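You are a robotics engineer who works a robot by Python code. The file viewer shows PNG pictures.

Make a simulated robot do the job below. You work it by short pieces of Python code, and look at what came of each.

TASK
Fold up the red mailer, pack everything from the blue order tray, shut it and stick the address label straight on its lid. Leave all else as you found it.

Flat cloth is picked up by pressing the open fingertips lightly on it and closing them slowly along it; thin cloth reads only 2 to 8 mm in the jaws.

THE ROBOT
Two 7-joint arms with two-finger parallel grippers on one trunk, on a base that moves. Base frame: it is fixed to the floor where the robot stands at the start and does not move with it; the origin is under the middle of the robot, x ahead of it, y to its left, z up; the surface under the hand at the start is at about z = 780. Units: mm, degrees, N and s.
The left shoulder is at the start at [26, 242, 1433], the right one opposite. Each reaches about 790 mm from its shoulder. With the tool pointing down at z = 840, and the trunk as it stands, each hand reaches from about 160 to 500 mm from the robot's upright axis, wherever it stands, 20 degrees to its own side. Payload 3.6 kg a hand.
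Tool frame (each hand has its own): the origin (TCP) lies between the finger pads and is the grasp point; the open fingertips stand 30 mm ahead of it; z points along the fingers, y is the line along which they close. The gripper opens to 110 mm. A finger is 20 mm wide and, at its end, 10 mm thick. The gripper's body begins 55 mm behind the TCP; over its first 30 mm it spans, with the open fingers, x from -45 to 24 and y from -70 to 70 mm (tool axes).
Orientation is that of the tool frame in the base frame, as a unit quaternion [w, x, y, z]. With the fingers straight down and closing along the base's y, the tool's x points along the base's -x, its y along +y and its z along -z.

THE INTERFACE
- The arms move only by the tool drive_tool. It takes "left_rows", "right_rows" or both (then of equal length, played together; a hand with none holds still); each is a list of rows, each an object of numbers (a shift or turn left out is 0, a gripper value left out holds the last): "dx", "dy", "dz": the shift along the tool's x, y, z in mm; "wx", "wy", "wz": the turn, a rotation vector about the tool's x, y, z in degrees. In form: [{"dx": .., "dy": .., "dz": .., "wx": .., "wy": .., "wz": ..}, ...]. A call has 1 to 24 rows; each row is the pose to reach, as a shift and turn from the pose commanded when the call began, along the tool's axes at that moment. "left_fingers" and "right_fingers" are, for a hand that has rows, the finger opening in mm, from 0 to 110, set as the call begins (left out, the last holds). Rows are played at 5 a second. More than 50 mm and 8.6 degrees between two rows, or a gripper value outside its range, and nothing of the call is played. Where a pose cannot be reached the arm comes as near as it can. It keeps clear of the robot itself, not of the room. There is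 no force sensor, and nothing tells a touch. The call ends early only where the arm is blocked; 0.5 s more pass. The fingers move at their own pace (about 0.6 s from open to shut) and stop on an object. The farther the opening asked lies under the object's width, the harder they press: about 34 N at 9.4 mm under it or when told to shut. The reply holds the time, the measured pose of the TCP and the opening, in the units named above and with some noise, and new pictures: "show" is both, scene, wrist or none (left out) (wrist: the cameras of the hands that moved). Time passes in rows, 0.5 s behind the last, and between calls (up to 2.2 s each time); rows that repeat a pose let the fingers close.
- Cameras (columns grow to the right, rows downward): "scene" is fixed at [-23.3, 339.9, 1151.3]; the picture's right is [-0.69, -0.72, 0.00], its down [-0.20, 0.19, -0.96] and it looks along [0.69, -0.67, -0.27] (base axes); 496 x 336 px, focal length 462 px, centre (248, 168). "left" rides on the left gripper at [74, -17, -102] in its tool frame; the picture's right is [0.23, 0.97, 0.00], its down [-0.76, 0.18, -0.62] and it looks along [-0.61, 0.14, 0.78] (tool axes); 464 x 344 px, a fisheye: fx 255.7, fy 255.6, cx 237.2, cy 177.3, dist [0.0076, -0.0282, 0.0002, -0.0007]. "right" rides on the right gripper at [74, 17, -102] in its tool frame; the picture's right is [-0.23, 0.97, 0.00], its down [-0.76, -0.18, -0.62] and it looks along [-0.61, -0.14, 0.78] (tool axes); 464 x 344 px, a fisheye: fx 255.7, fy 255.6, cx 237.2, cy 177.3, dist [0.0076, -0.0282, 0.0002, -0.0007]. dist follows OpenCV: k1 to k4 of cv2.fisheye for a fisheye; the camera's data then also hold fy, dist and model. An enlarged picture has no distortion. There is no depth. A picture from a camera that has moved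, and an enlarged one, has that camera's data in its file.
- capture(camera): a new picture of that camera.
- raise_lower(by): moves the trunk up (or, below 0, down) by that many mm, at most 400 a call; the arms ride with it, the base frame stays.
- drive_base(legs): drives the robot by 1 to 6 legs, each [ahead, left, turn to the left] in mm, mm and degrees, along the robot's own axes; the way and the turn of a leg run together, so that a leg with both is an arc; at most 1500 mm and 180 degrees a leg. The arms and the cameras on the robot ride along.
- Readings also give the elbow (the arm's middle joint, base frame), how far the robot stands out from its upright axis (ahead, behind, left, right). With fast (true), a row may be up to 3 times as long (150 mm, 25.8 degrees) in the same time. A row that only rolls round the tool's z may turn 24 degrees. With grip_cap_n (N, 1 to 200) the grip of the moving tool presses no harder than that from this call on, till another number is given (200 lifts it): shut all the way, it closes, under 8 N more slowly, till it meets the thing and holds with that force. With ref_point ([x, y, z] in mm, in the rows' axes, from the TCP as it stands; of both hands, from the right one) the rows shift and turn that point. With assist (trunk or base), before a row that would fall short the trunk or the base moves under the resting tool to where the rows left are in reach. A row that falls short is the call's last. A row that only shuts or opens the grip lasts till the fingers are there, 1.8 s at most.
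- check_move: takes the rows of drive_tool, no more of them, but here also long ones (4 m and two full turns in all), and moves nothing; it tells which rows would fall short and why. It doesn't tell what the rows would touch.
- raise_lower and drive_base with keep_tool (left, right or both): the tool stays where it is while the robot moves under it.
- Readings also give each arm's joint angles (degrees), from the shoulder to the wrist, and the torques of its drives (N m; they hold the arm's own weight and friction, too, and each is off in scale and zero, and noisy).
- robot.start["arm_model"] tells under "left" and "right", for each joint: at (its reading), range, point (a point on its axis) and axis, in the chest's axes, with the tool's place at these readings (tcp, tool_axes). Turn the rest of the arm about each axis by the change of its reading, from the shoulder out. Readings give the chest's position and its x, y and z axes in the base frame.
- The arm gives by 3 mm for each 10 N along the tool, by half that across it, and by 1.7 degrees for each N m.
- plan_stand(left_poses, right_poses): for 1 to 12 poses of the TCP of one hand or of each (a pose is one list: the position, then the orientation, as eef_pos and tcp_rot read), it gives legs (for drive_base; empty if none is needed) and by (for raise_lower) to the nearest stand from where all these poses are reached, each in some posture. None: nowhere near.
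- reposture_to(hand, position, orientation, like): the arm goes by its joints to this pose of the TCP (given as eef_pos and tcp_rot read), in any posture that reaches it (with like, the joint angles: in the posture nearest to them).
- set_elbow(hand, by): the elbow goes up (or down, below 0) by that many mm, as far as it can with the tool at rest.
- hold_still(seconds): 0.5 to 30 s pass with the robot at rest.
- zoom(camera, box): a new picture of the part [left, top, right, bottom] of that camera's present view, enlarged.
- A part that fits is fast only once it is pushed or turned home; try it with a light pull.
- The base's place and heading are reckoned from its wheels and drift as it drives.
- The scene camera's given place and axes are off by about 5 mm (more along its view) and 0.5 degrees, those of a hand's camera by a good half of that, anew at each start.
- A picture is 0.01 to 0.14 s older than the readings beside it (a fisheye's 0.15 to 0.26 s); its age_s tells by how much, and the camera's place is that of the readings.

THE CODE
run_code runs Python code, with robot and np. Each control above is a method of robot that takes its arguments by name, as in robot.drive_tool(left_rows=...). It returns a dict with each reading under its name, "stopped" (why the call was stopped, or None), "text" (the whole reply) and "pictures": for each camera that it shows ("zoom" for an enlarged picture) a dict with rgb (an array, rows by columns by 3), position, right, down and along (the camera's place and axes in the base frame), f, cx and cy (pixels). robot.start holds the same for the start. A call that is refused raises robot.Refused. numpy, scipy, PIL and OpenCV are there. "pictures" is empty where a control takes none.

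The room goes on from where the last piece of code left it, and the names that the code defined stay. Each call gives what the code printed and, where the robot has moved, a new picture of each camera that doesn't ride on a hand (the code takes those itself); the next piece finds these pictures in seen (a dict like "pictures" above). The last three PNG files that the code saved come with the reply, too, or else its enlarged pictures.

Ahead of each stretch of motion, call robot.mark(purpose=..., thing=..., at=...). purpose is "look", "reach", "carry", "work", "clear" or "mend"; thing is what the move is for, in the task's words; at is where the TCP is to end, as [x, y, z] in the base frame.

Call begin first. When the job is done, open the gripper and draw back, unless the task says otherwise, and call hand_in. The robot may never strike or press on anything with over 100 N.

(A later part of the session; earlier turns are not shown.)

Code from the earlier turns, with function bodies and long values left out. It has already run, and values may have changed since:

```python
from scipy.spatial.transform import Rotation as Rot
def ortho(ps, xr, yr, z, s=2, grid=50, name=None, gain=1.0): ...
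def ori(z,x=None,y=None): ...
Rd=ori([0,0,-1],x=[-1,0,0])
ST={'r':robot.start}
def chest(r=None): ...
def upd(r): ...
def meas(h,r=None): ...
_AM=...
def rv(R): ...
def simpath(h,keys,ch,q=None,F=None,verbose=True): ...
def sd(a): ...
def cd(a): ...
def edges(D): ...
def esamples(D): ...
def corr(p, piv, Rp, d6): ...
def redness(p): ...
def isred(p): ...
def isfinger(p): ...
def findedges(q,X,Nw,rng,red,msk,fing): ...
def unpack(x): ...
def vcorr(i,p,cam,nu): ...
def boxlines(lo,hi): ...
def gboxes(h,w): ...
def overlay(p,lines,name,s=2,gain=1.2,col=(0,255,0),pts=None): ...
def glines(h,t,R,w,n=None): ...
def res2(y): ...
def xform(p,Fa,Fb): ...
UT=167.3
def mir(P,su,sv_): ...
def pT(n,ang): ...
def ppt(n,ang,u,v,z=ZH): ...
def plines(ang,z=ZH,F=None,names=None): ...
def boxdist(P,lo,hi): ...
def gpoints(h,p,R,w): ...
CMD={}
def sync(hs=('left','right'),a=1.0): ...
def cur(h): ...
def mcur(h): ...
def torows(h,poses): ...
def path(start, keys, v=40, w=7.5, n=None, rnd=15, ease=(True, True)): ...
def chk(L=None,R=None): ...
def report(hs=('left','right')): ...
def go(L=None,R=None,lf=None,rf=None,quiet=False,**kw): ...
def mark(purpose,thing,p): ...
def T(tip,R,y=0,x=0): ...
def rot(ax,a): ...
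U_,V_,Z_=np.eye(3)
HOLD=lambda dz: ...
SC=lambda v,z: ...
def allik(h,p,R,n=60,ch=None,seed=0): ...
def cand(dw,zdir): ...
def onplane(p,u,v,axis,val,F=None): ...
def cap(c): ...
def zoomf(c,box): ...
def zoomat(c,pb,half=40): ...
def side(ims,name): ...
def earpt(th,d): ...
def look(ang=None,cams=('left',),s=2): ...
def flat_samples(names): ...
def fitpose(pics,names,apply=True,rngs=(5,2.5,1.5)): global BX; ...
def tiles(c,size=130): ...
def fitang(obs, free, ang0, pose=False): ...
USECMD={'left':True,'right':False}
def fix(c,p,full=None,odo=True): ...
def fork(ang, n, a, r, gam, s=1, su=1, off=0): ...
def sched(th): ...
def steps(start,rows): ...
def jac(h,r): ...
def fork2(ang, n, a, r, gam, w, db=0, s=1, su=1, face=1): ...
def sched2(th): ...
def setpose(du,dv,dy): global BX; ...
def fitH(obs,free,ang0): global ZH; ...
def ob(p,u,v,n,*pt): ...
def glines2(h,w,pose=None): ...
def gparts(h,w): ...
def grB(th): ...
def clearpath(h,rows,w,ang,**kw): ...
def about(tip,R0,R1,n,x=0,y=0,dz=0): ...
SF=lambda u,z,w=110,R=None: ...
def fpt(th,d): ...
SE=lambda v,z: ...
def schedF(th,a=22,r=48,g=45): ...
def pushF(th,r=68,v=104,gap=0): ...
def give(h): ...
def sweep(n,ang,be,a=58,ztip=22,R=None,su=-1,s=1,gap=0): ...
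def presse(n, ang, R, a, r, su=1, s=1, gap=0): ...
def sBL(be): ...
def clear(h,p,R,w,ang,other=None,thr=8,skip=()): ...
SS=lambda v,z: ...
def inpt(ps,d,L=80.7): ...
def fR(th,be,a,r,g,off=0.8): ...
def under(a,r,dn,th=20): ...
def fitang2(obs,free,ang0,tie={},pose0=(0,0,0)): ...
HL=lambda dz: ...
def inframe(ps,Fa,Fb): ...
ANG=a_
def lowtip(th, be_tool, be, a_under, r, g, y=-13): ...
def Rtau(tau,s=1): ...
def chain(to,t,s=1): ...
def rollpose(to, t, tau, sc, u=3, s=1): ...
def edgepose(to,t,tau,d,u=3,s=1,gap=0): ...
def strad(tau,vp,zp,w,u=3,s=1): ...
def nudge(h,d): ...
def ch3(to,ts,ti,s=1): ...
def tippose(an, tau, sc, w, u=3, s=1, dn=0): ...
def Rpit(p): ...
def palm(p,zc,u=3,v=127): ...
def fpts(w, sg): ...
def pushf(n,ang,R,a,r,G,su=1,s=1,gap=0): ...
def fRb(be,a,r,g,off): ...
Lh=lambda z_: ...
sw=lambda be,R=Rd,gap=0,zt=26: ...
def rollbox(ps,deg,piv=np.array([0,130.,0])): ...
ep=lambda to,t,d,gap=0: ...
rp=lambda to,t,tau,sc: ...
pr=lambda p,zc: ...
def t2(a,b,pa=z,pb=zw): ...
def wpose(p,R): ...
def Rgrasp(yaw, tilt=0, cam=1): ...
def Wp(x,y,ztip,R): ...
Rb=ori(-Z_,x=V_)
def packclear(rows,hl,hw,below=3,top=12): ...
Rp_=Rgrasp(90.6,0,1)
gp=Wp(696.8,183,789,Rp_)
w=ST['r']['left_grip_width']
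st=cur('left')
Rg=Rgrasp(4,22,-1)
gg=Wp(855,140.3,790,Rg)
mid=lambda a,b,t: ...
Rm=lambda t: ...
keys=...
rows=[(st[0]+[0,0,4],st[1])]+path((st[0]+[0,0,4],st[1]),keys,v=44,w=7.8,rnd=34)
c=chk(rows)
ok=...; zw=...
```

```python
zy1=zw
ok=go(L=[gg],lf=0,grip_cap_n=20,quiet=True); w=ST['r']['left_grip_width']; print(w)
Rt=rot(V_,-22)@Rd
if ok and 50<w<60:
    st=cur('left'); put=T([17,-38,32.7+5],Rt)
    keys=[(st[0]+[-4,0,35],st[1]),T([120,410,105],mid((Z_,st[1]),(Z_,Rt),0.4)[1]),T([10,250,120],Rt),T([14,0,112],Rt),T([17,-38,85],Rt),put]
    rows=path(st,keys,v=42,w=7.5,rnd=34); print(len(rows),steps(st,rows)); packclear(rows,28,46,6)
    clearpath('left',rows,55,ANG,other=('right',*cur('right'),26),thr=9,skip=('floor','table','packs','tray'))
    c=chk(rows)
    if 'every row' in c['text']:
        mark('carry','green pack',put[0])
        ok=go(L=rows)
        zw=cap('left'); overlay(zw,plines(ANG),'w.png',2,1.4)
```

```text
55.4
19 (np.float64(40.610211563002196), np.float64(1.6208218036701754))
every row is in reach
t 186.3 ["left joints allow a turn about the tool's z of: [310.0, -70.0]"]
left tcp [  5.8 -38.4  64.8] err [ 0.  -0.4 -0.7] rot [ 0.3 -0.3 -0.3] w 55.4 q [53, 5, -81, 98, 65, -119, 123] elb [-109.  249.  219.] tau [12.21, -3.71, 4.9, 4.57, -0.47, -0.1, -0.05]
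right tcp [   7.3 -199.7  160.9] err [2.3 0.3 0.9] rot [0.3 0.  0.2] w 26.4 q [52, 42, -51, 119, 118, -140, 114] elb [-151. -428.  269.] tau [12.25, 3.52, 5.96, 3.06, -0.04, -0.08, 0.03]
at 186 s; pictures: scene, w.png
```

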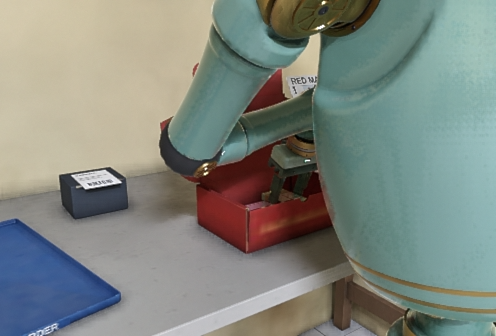

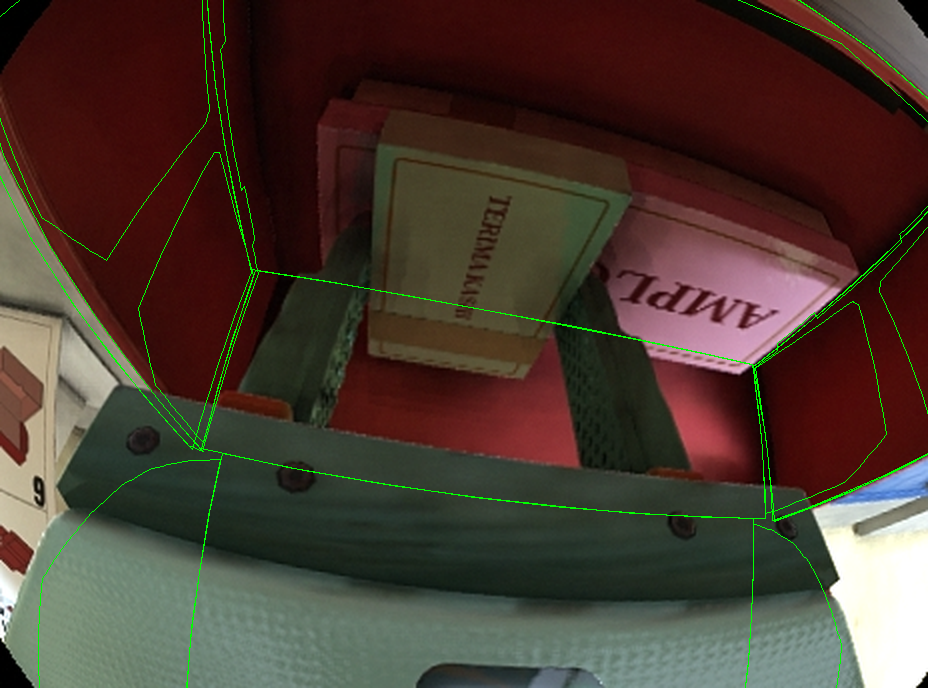

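```python
st=cur('left')
Ry=Rgrasp(17.5,22,-1); gy=Wp(843,251,790,Ry); hy=(gy[0]+[-6,-3,38],gy[1])
Rm=lambda t: mid((Z_,Rt),(Z_,gy[1]),t)[1]
s0=(st[0]+[0,0,-1],st[1])
keys=[T([12,-36,85],Rt),T([10,5,112],Rt),T([8,255,120],Rm(0.3)),T([110,470,108],Rm(0.8)),(hy[0]+[-8,-15,20],hy[1]),hy]
rows=[s0]+path(s0,keys,v=45,w=7.8,rnd=34); print(len(rows),steps(st,rows))
clearpath('left',rows,66,ANG,other=('right',*cur('right'),26),thr=9,skip=('floor','table','packs','tray'))
c=chk(rows+[gy])
if 'every row' in c['text']:
    mark('reach','yellow pack in the blue order tray',gy[0])
    ok=go(L=rows,lf=66,quiet=True); report(('left',))
    zw=cap('left'); ortho(zw,(700,1000),(100,360),798.5,s=2.5,name='o.png'); overlay(zw,[],'w.png',2,1.0)
```

```text
20 (np.float64(42.90248866638183), np.float64(2.3880051691370037))
every row is in reach
left tcp [160.1 593.3  78.9] err [-1.1 -0.   4.1] rot [ 0.4 -0.3 -0.3] w 66.4 q [52, 54, -42, 54, 78, -72, 39] elb [-179.  490.  300.] tau [13.34, 8.81, 4.34, 2.63, -0.23, 0.32, 0.03]
at 191 s; pictures: scene, o.png, w.png
```

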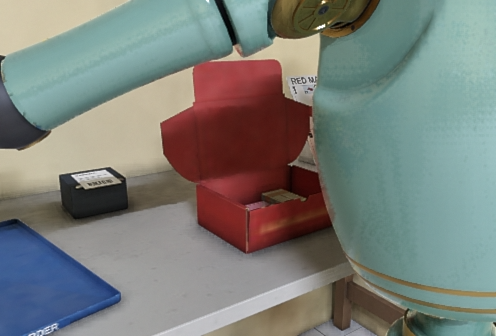

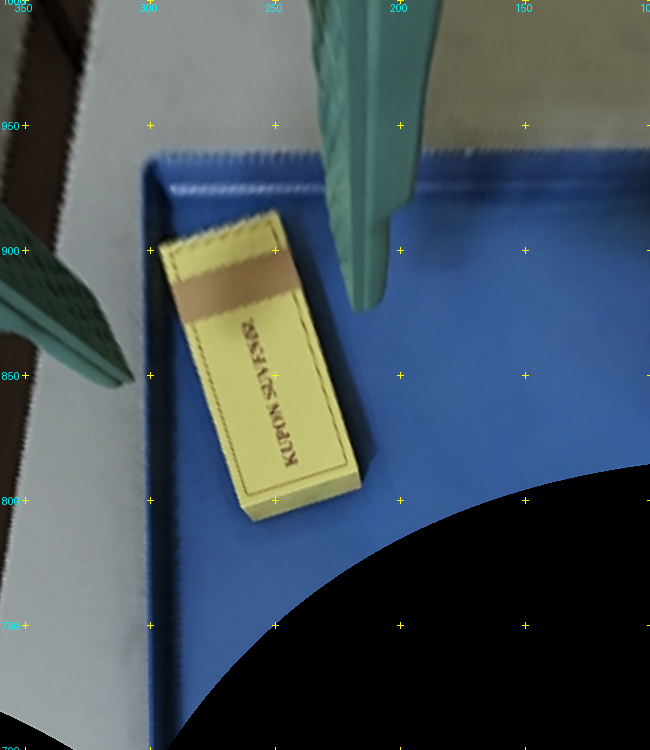

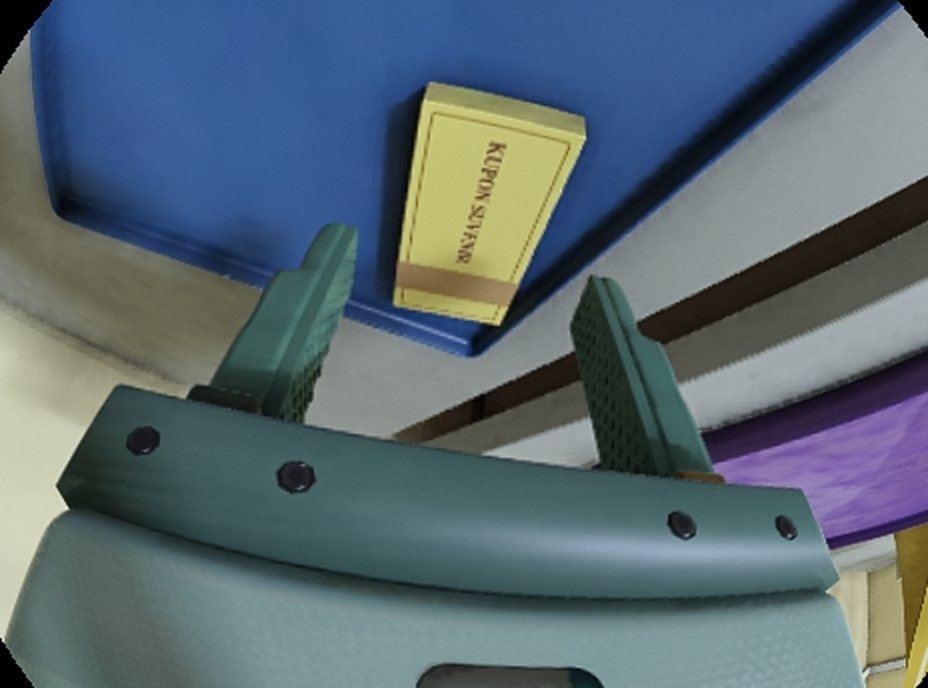

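```python
st=cur('left'); gy=Wp(843,251.6,790,Ry)
rows=path(st,[(gy[0]+[-2,0,16],gy[1]),gy],v=22,rnd=8)
ok=go(L=rows,lf=57,quiet=True); report(('left',))
if ok and give('left')<5:
    ok=go(L=[gy],lf=0,grip_cap_n=20,quiet=True); w=ST['r']['left_grip_width']; print(w)
    if ok and 44<w<53:
        st=cur('left'); put=T([6,44,32.7+4.2],Rt)
        keys=[(st[0]+[-4,-3,35],st[1]),T([100,470,108],mid((Z_,st[1]),(Z_,Rt),0.35)[1]),T([0,260,120],mid((Z_,st[1]),(Z_,Rt),0.85)[1]),T([4,62,113],Rt),T([6,44,85],Rt),put]
        rows=path(st,keys,v=42,w=7.5,rnd=34); print(len(rows),steps(st,rows)); packclear(rows,25,55,6)
        clearpath('left',rows,49,ANG,other=('right',*cur('right'),26),thr=9,skip=('floor','table','packs','tray'))
        c=chk(rows)
        if 'every row' in c['text']:
            mark('carry','yellow pack',put[0])
            ok=go(L=rows)
zw=cap('left'); overlay(zw,plines(ANG),'w.png',2,1.4)
```

```text
left tcp [167.7 597.1  40.1] err [0.6 0.2 3.3] rot [ 0.4 -0.3 -0.1] w 57.0 q [54, 48, -43, 41, 75, -65, 31] elb [-162.  466.  294.] tau [13.83, 7.96, 3.31, 3.06, -0.17, 0.26, 0.05]
48.8
19 (np.float64(40.692484600482), np.float64(2.354092166666152))
every row is in reach
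t 197.2 ["left joints allow a turn about the tool's z of: [320.0, -90.0]"]
left tcp [-6.6 45.1 66.6] err [-1.3  1.1  1.9] rot [ 0.4 -0.3  0.1] w 49.1 q [48, 20, -76, 113, 65, -122, 121] elb [-136.  323.  207.] tau [9.0, -1.07, 3.18, 3.8, -0.03, 0.21, 0.07]
right tcp [   6.9 -199.8  161.1] err [1.9 0.2 1.1] rot [ 0.3  0.  -0. ] w 26.4 q [52, 42, -51, 119, 117, -140, 114] elb [-151. -428.  269.] tau [12.29, 3.07, 6.0, 3.1, -0.1, -0.1, 0.06]
at 197 s; pictures: scene, w.png
```

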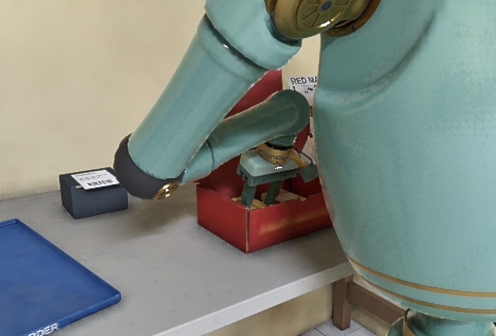

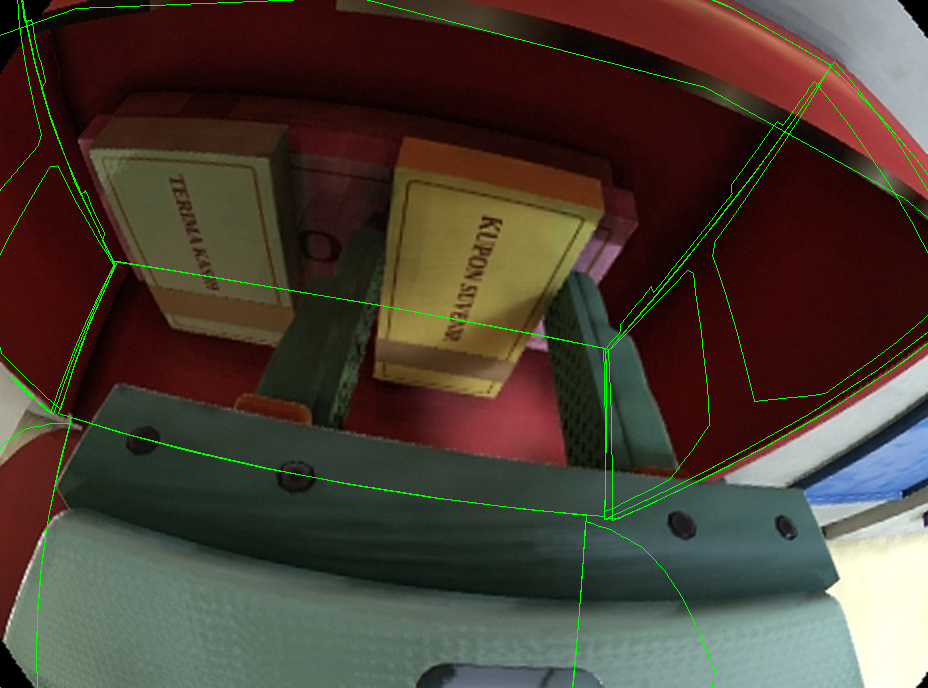

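```python
z=zoomf('scene',[150,50,330,262]); overlay(z,plines(ANG),'s.png',2.4,1.3)
zr=cap('right'); overlay(zr,plines(ANG),'r.png',2,1.5)
zw=cap('left')
zl=zoomf('left',[0,150,120,270]); overlay(zl,plines(ANG),'w.png',1.6,1.8)
```

```text
at 197 s; pictures: s.png, r.png, w.png
```

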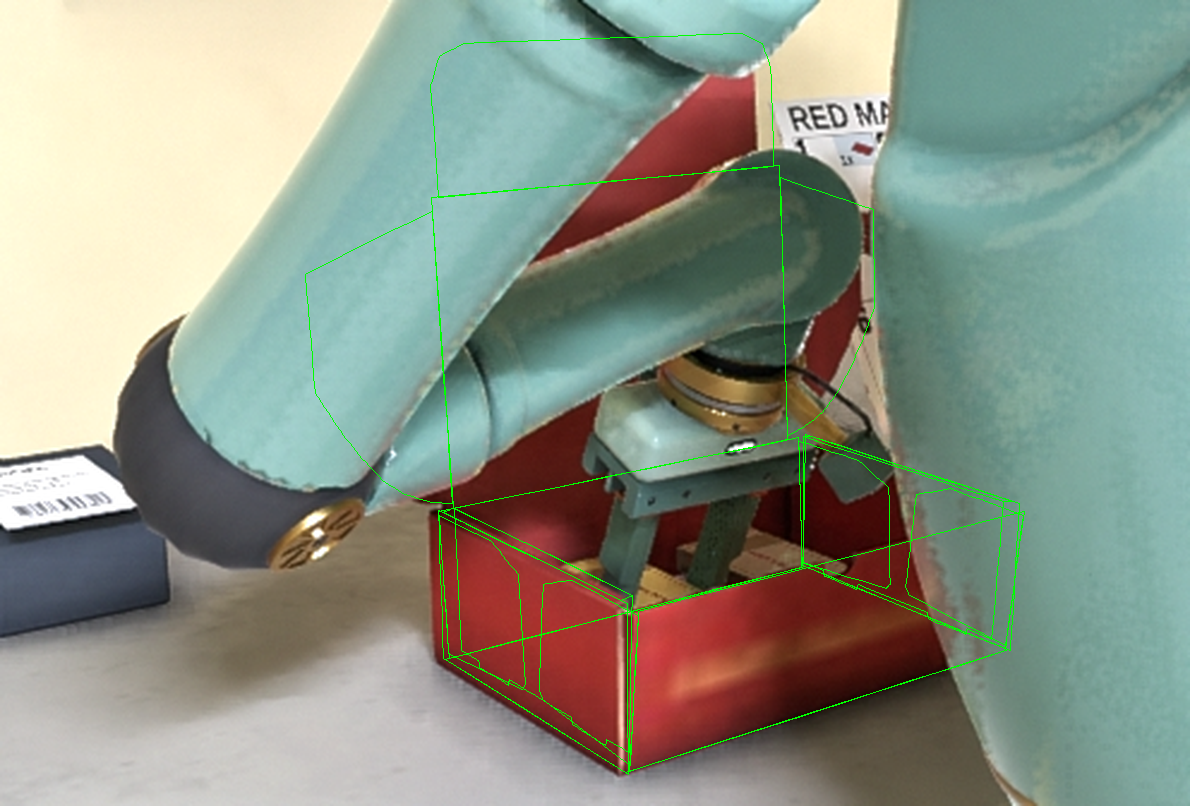

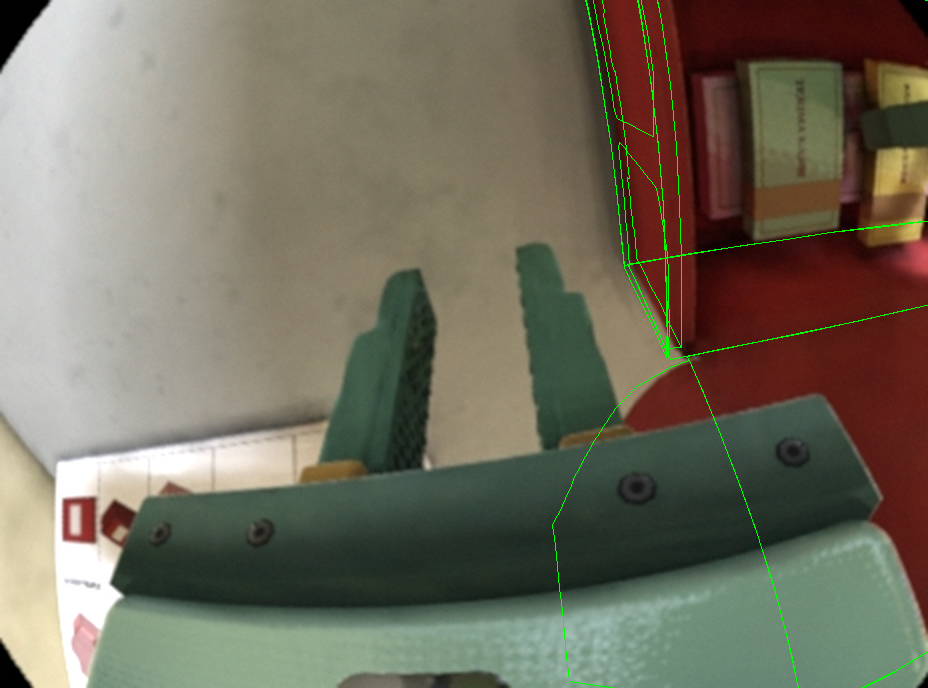

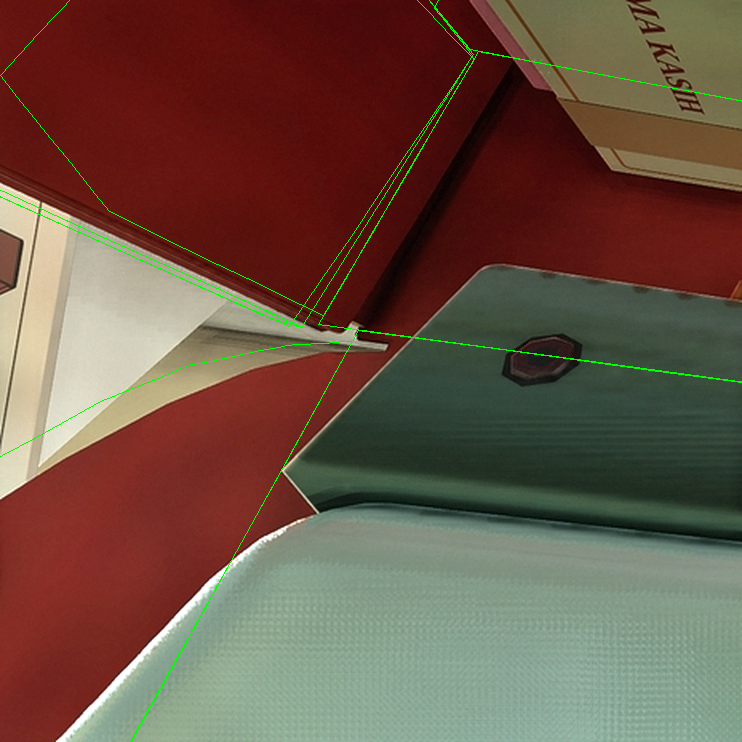

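```python
def wing(s,lid,om,d=42,r=108,g=70,B=85,off=0):
    n='wL' if s>0 else 'wR'; an=dict(ANG,B=B,lid=lid); an[n]=om
    Rp,tp=pT(n,an); ed=Rp@np.array([0,s,0.]); er=Rp@U_
    R=ori(-(cd(g)*ed+sd(g)*er),x=sd(g)*ed-cd(g)*er)
    return T(Rp@np.array([UT+r,s*(117.5+d),1.5+off])+tp,R)
print(_AM['left']['rg'].T)
c0=chest()
def chz(dz,bow=None):
    p,R=c0; return (p+np.array([0,0,dz]),R)
for dz in (0,120):
  for g in (70,55):
    print('dz',dz,'g',g)
    ks=[('pre',*wing(1,-1,0,60,175,g)),('grip',*wing(1,-1,0,g=g)),('45',*wing(1,5,45,g=g)),('92',*wing(1,10,92,g=g)),('l30',*wing(1,30,92,g=g)),('l52',*wing(1,52,92,g=g))]
    _=simpath('left',ks,chz(dz))
```

```text
[[ -66.  -23. -147.    2. -164. -164. -172.]
 [ 170.  147.  147.  144.  164.  164.  172.]]
dz 0 g 70
pre          err   0.0 [  86.   41.  -67.   88.  138. -116.   -2.] elbow [-87. 429. 393.] wrist [132. 253. 463.]
grip         err   0.0 [  78.   40.  -68.   91.  127. -107.   -7.] elbow [-91. 424. 357.] wrist [125. 235. 397.]
45           err   0.0 [ 80.  48. -76. 120. 100. -93.  53.] elbow [-117.  460.  372.] wrist [  9. 200. 399.]
92           err   0.0 [  91.   35.  -93.  128.   92. -110.  130.] elbow [-68. 402. 400.] wrist [-52. 113. 387.]
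l30          err   0.1 [  65.   35.  -88.  141.   65. -136.  145.] elbow [-106.  398.  285.] wrist [-147.  113.  320.]
l52          err   0.1 [  32.   35.  -86.  135.   -0. -119.  123.] elbow [-223.  402.  185.] wrist [-218.  113.  213.]
dz 0 g 55
pre          err   0.0 [  74.   44.  -54.   89.  138. -109.  -11.] elbow [-109.  446.  354.] wrist [129. 304. 437.]
grip         err   0.0 [  65.   42.  -52.   90.  129. -103.  -16.] elbow [-119.  436.  313.] wrist [122. 286. 370.]
45           err   0.0 [ 57.  53. -56. 128.  84. -84.  45.] elbow [-169.  481.  312.] wrist [-27. 236. 372.]
92           err   0.0 [  70.   34.  -80.  135.   77. -132.  138.] elbow [-92. 397. 310.] wrist [-101.  112.  356.]
l30          err   0.1 [  40.   33.  -79.  140.   26. -131.  125.] elbow [-181.  392.  203.] wrist [-182.  112.  274.]
l52          err   0.0 [  24.   35.  -86.  127.  -28. -108.  123.] elbow [-256.  400.  171.] wrist [-234.  112.  157.]
dz 120 g 70
pre          err   0.0 [  71.   40.  -66.   86.  121. -103.  -15.] elbow [-101.  424.  450.] wrist [132. 253. 463.]
grip         err   0.0 [ 64.  36. -66.  83. 112. -96. -20.] elbow [-107.  407.  414.] wrist [125. 235. 397.]
45           err   0.0 [ 58.  45. -71. 113.  80. -86.  44.] elbow [-144.  446.  407.] wrist [  9. 200. 399.]
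92           err   0.0 [  55.   33.  -76.  119.   67. -113.  116.] elbow [-128.  392.  370.] wrist [-52. 113. 387.]
l30          err   0.0 [  38.   35.  -81.  125.   27. -109.  120.] elbow [-192.  399.  321.] wrist [-147.  113.  320.]
l52          err   0.0 [ 20.  33. -83. 112. -22. -95. 125.] elbow [-270.  390.  282.] wrist [-218.  113.  213.]
dz 120 g 55
pre          err   0.0 [ 64.  44. -60.  84. 127. -94. -28.] elbow [-125.  442.  432.] wrist [129. 304. 437.]
grip         err   0.0 [ 56.  39. -57.  80. 118. -89. -34.] elbow [-133.  421.  392.] wrist [122. 286. 370.]
45           err   0.0 [ 40.  49. -57. 118.  64. -69.  33.] elbow [-203.  467.  375.] wrist [-27. 236. 372.]
92           err   0.0 [  25.   25.  -54.  124.   32. -112.   96.] elbow [-232.  358.  279.] wrist [-101.  112.  356.]
l30          err   0.0 [ 15.  31. -67. 121. -11. -93. 105.] elbow [-286.  382.  274.] wrist [-182.  112.  274.]
l52          err   0.0 [  6.  27. -69. 100. -55. -82. 128.] elbow [-332.  363.  261.] wrist [-234.  112.  157.]
at 197 s; pictures: none, as the robot has not moved
```

```python
for s,h in ((1,'left'),(-1,'right')):
    ks=[('pre',*wing(s,-1,0,55,175,85)),('grip',*wing(s,-1,0,50,g=85)),('45',*wing(s,-1,45,50,g=85)),('92',*wing(s,2,92,50,g=85)),('l30',*wing(s,30,92,50,g=85)),('l50',*wing(s,50,92,50,g=85))]
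    _=simpath(h,ks,chz(100))
st=cur('left')
mark('clear','yellow pack',st[0]+[0,0,100])
ok=go(L=[(st[0]+[0,0,1],st[1])],lf=62,grip_cap_n=200,quiet=True)
b={h:(CMD[h][0].copy(),CMD[h][1].copy(),meas(h)) for h in ('left','right')}
r=upd(robot.raise_lower(by=100)); print(r['text'])
for h in b: print(h,(meas(h)[0]-b[h][2][0]).round(1),(meas(h)[0]-b[h][0]).round(1),np.degrees(rv(meas(h)[1]@b[h][1].T)).round(1))
```

```text
pre          err   0.0 [  82.   34.  -77.   86.  123. -114.   -1.] elbow [-71. 397. 466.] wrist [133. 192. 476.]
grip         err   0.0 [  75.   33.  -78.   85.  113. -106.   -6.] elbow [-78. 390. 432.] wrist [126. 187. 409.]
45           err   0.0 [  78.   36.  -86.   98.  109. -100.   47.] elbow [-82. 406. 447.] wrist [ 77. 166. 414.]
92           err   0.0 [  82.   31.  -92.  104.  103. -100.  107.] elbow [-66. 381. 456.] wrist [ 40. 115. 414.]
l30          err   0.0 [  63.   36.  -95.  127.   59. -110.  132.] elbow [-113.  403.  380.] wrist [-109.  115.  351.]
l50          err   0.0 [  35.   35.  -88.  125.   13. -108.  125.] elbow [-211.  403.  292.] wrist [-188.  115.  266.]
pre          err   0.0 [  81.   35.  -76.   86.  123. -115.   -2.] elbow [ -75. -392.  464.] wrist [ 133. -192.  476.]
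grip         err   0.0 [  74.   33.  -78.   84.  113. -106.   -7.] elbow [ -83. -386.  431.] wrist [ 126. -187.  409.]
45           err   0.0 [  78.   37.  -86.   98.  109. -100.   46.] elbow [ -87. -402.  447.] wrist [  77. -166.  414.]
92           err   0.0 [  82.   32.  -92.  104.  103. -100.  106.] elbow [ -71. -379.  455.] wrist [  40. -115.  414.]
l30          err   0.0 [  63.   37.  -95.  128.   58. -108.  130.] elbow [-120. -403.  381.] wrist [-109. -115.  351.]
l50          err   0.0 [  35.   37.  -88.  125.   13. -106.  125.] elbow [-215. -402.  296.] wrist [-188. -115.  266.]
time: 199.5
left_eef_pos: [578.2, -270.6, 944.0]
left_tcp_rot: [0.191, 0.076, 0.979, -0.012]
left_grip_width: 61.8
left_joint angles: [25.7, 9.5, -52.5, 108.6, 50.7, -126.7, 99.0]
left_joint torques: [10.29, -3.54, 2.53, 6.02, -0.23, -0.13, 0.03]
left_elbow: [396.2, -7.8, 1029.8]
right_eef_pos: [552.0, -515.7, 1040.2]
right_tcp_rot: [-0.001, 0.075, 0.997, 0.003]
right_grip_width: 26.4
right_joint angles: [75.5, 47.9, -83.4, 113.2, 110.7, -107.1, 98.7]
right_joint torques: [14.57, 2.3, 7.14, 2.23, 0.05, -0.2, 0.14]
right_elbow: [367.0, -737.8, 1245.1]
trunk travel left (down, up): [-427.0, 336.0]
robot x, y, heading: [177.7, -247.6, -9.1]
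stands out: [465.0, 319.0, 338.0, 519.0]
chest position: [201.1, -252.7, 1312.8]
chest axes: [[0.9859, -0.1564, -0.0589], [0.1567, 0.9877, 0.0001], [0.0582, -0.0093, 0.9983]]
left [ 0.9  0.7 98.5] [ 0.9  1.2 97.3] [ 0.3 -0.1 -0. ]
right [-0.3 -1.3 98.3] [ 1.9 -1.2 99.2] [0.4 0.1 0.2]
at 199 s; pictures: scene
```

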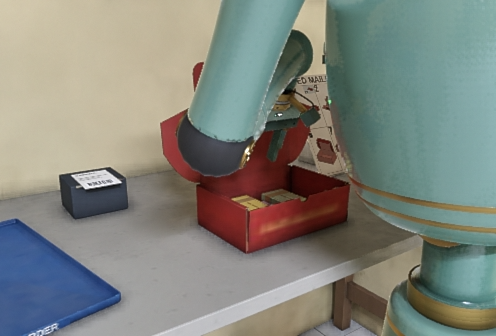

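```python
for h,d in (('left',[0.9,0.8,98.3]),('right',[1.0,-1.0,98.8])): CMD[h]=(b[h][0]+np.array(d),b[h][1])
USECMD.update(left=True,right=True)
z=zoomf('scene',[185,145,360,264]); overlay(z,plines(ANG),'s.png',2.4,1.3)
zr=cap('right'); overlay(zr,plines(ANG),'r.png',2,1.5)
zw=cap('left'); overlay(zw,plines(ANG),'w.png',2,1.5)
```

```text
at 199 s; pictures: s.png, r.png, w.png
```

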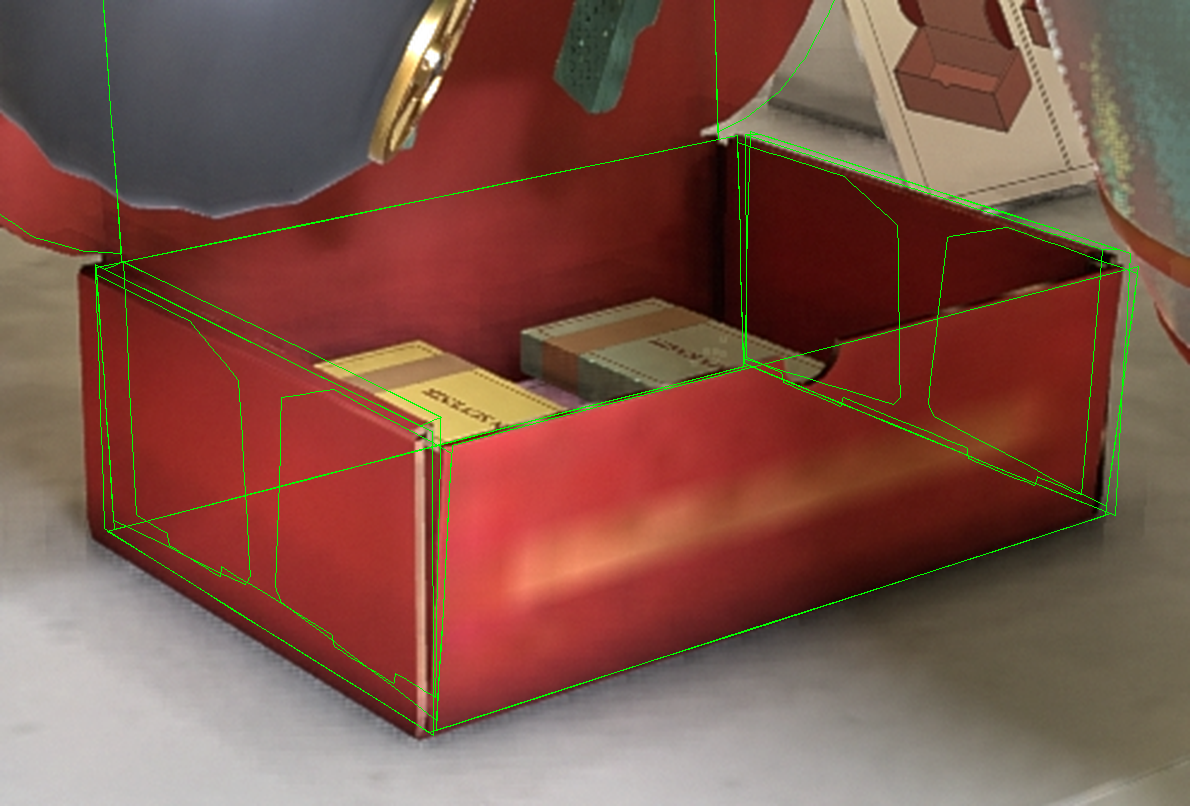

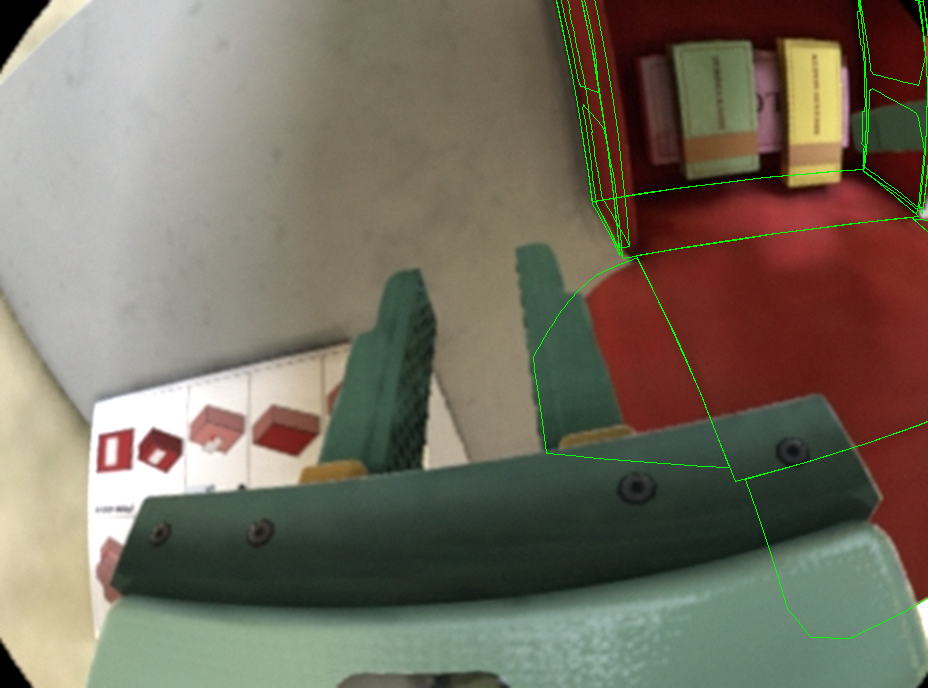

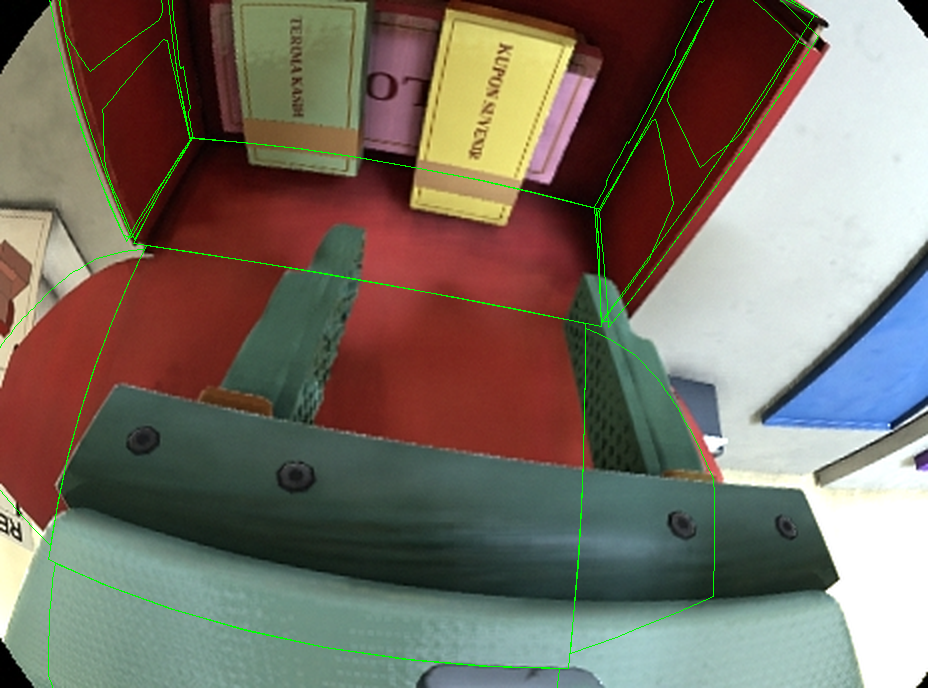

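```python
def o3(p,u,v,n,*pt,s=2.4): return (p,u/s,v/s,n,pt)
obs=[o3(z,421,735,'oL',-86.7,128.6,1.5),o3(z,420,440,'oL',-86.7,213.2,1.5),o3(z,97,535,'oL',86.7,128.6,0.8),o3(z,441,447,'F',-167.3,126.3,1.5),o3(z,1121,270,'F',-167.3,-126.3,1.5),o3(z,1101,514,'F',-84.7,-126.3,0.8),o3(z,722,141,'B',167.3,-126.3,1.5),o3(z,83,270,'B',167.3,126.3,1.0),
 ob(zw,826,44,'oL',-86.7,213.2,1.5),ob(zw,826,22,'F',-167.3,126.3,1.5),ob(zw,153,255,'lid',170,-117.5,1.5),ob(zr,628,258,'B',167.3,-126.3,1.5)]
a1,F1=fitang2(obs,['F','B'],ANG)
BX=F1; ANG.update(a1); ANG['lid']=-1.3; Bq=ANG['B']
print(cur('left')[0],cur('right')[0])
wg=lambda s,lid,om,d=50,r=108,**k: wing(s,lid,om,d,r,85,Bq,**k)
preL,preR=wg(1,-1.3,0,56,172),wg(-1,-1.3,0,56,172)
Lst,Rst=cur('left'),cur('right')
Lk=[T([10,85,205],mid(Lst,preL,0.3)[1]),T([45,160,262],mid(Lst,preL,0.75)[1]),preL]
Rk=[T([40,-190,262],mid(Rst,preR,0.55)[1]),preR]
Lr=path(Lst,Lk,v=35,w=8,rnd=30); Rr=path(Rst,Rk,v=35,w=8,rnd=30,n=len(Lr)); Lr=path(Lst,Lk,v=35,w=8,rnd=30,n=len(Rr)); print(len(Lr),len(Rr))
clearpath('left',Lr,34,ANG,thr=12); print('--'); clearpath('right',Rr,34,ANG,thr=12)
c=chk(Lr,Rr)
```

```text
{'F': 85.2, 'B': 84.9, 'du': 0.2, 'dv': 4.0, 'dyaw': 0.2} res [1.2 1.3 1.8 0.2 2.  1.7 1.7 0.6 1.  0.8 1.4 1.8]
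[ -4.5  41.  164. ] [   5.3 -204.8  258.8]
14 14
--
every row is in reach
at 199 s; pictures: scene
```

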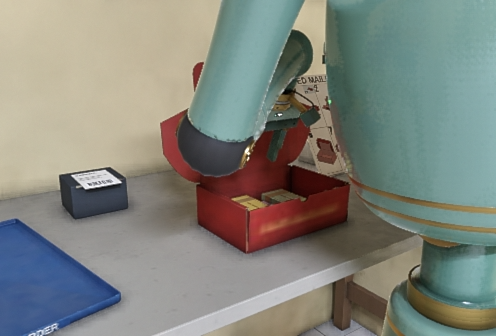

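```python
mark('reach','lid wings of the red mailer',wg(1,-1.3,0)[0])
ok=go(L=Lr,R=Rr,lf=30,rf=30)
zw=cap('left'); zr=cap('right')
side([overlay(zw,plines(ANG),None,2,1.4),overlay(zr,plines(ANG),None,2,1.4)],'w.png')
z=zoomf('scene',[140,30,340,215]); overlay(z,plines(ANG),'s.png',2.4,1.3)
```

```text
t 203.7 ["left joints allow a turn about the tool's z of: [190.0, -180.0]", "right joints allow a turn about the tool's z of: [210.0, -190.0]"]
left tcp [113.4 175.4 285.7] err [-1.2 -0.7  1.3] rot [ 0.3 -0.1  0.2] w 30.1 q [63, 24, -50, 79, 120, -141, 8] elb [-98. 351. 401.] tau [17.51, 0.54, 4.92, 3.59, 0.07, 0.02, -0.01]
right tcp [ 111.9 -176.2  285.2] err [-2.8 -0.   0.8] rot [ 0.3  0.1 -0.1] w 30.5 q [74, 30, -68, 78, 121, -122, -3] elb [ -93. -374.  446.] tau [18.4, 1.38, 6.34, 2.03, 0.14, -0.12, 0.05]
at 204 s; pictures: scene, w.png, s.png
```

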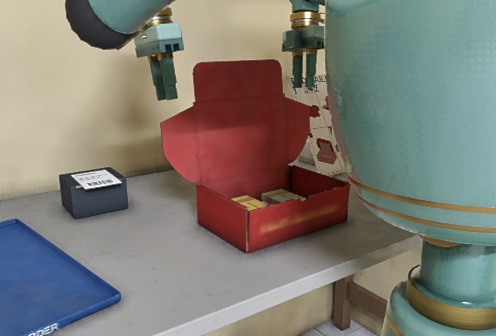

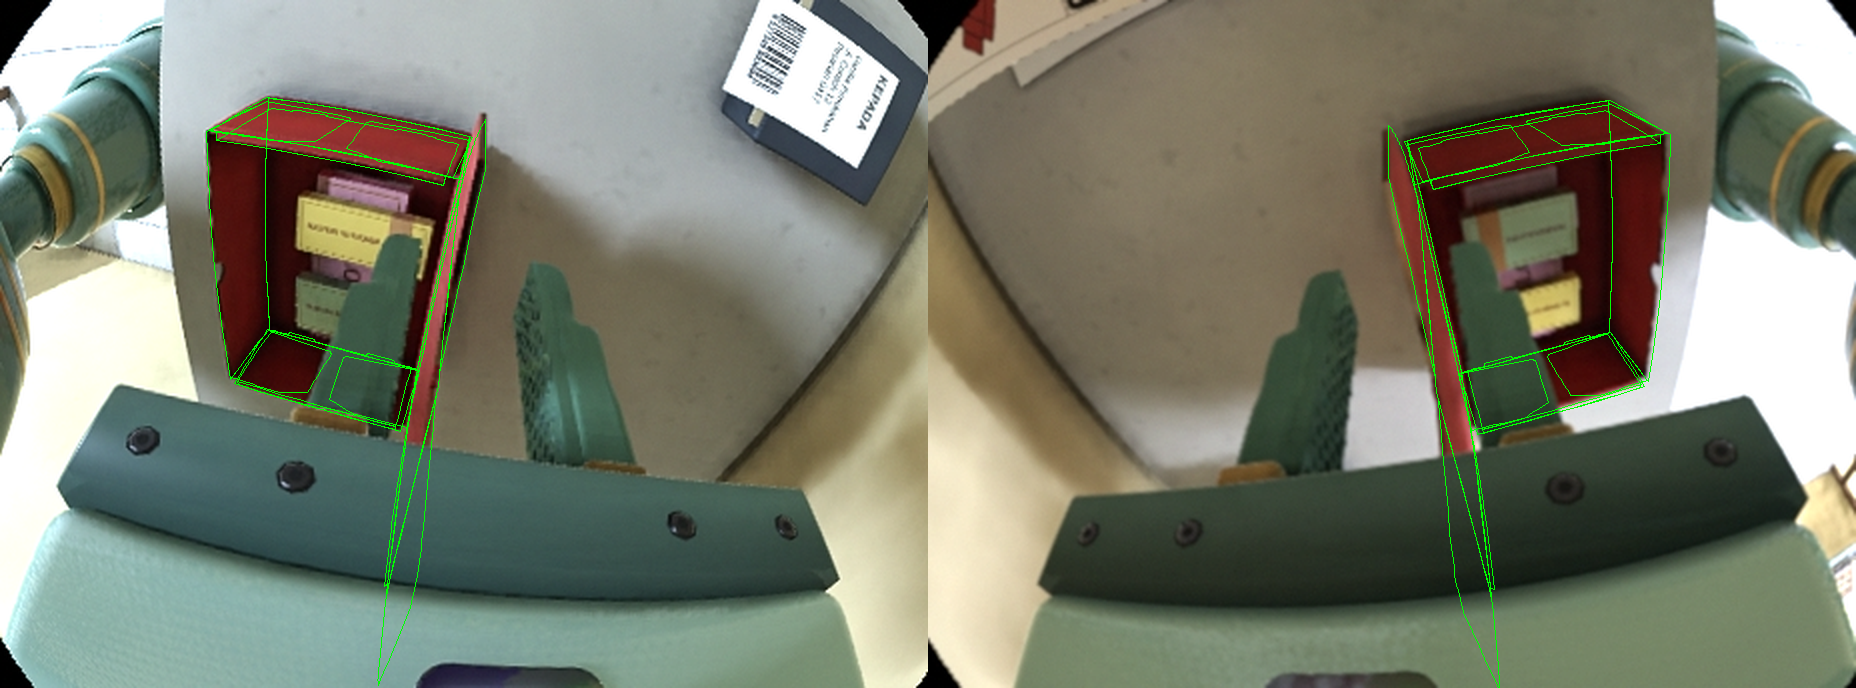

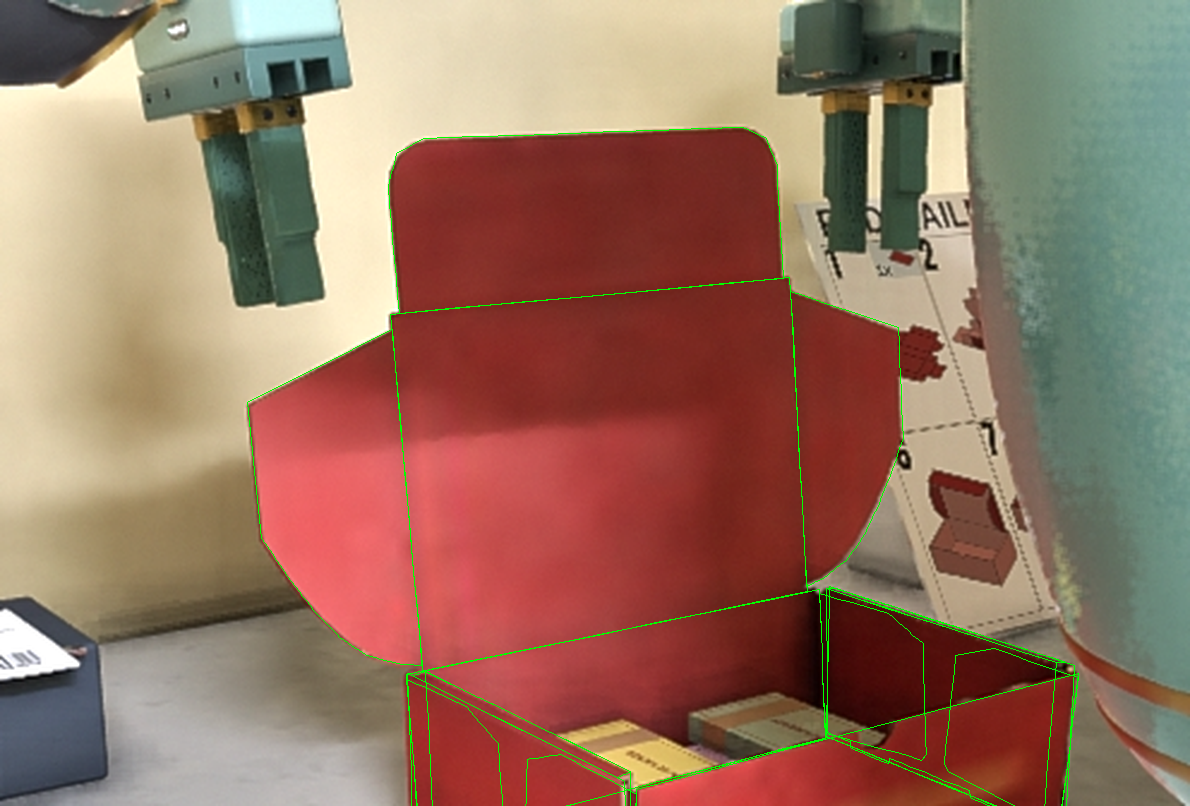

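```python
zlab1=zoomf('left',[350,0,464,114]); overlay(zlab1,[],'l1.png',2,1.0)
zlab2=zoomf('scene',[52,160,136,222]); overlay(zlab2,[],'l2.png',2,1.1)
nudge('right',[-2,0,0.4]); nudge('left',[-0.8,-0.3,0.6])
gL,gR=wg(1,-1.3,0),wg(-1,-1.3,0)
Lr=path(cur('left'),[gL],v=25); Rr=path(cur('right'),[gR],v=25,n=len(Lr))
ok=go(L=Lr,R=Rr,quiet=True)
if ok: ok=go(L=[gL],R=[gR],lf=0,rf=0,grip_cap_n=15)
zw=cap('left'); zr=cap('right')
side([overlay(zw,plines(ANG),None,1.6,1.4),overlay(zr,plines(ANG),None,1.6,1.4)],'w.png')
```

```text
t 207.3 ["left joints allow a turn about the tool's z of: [180.0, -180.0]", "right joints allow a turn about the tool's z of: [190.0, -170.0]"]
left tcp [107.1 169.2 220.3] err [-0.4 -0.9 -0.5] rot [ 0.2 -0.   0.1] w 2.5 q [55, 21, -46, 77, 106, -134, -2] elb [-113.  337.  361.] tau [17.65, 0.2, 4.88, 5.29, -0.01, 0.22, 0.01]
right tcp [ 108.9 -170.1  222.2] err [ 1.4 -0.   1.4] rot [ 0.4  0.3 -0.3] w 2.5 q [66, 28, -67, 76, 111, -115, -9] elb [-104. -363.  410.] tau [17.13, 0.74, 5.73, 3.38, 0.47, 0.3, 0.06]
at 207 s; pictures: scene, l1.png, l2.png, w.png
```

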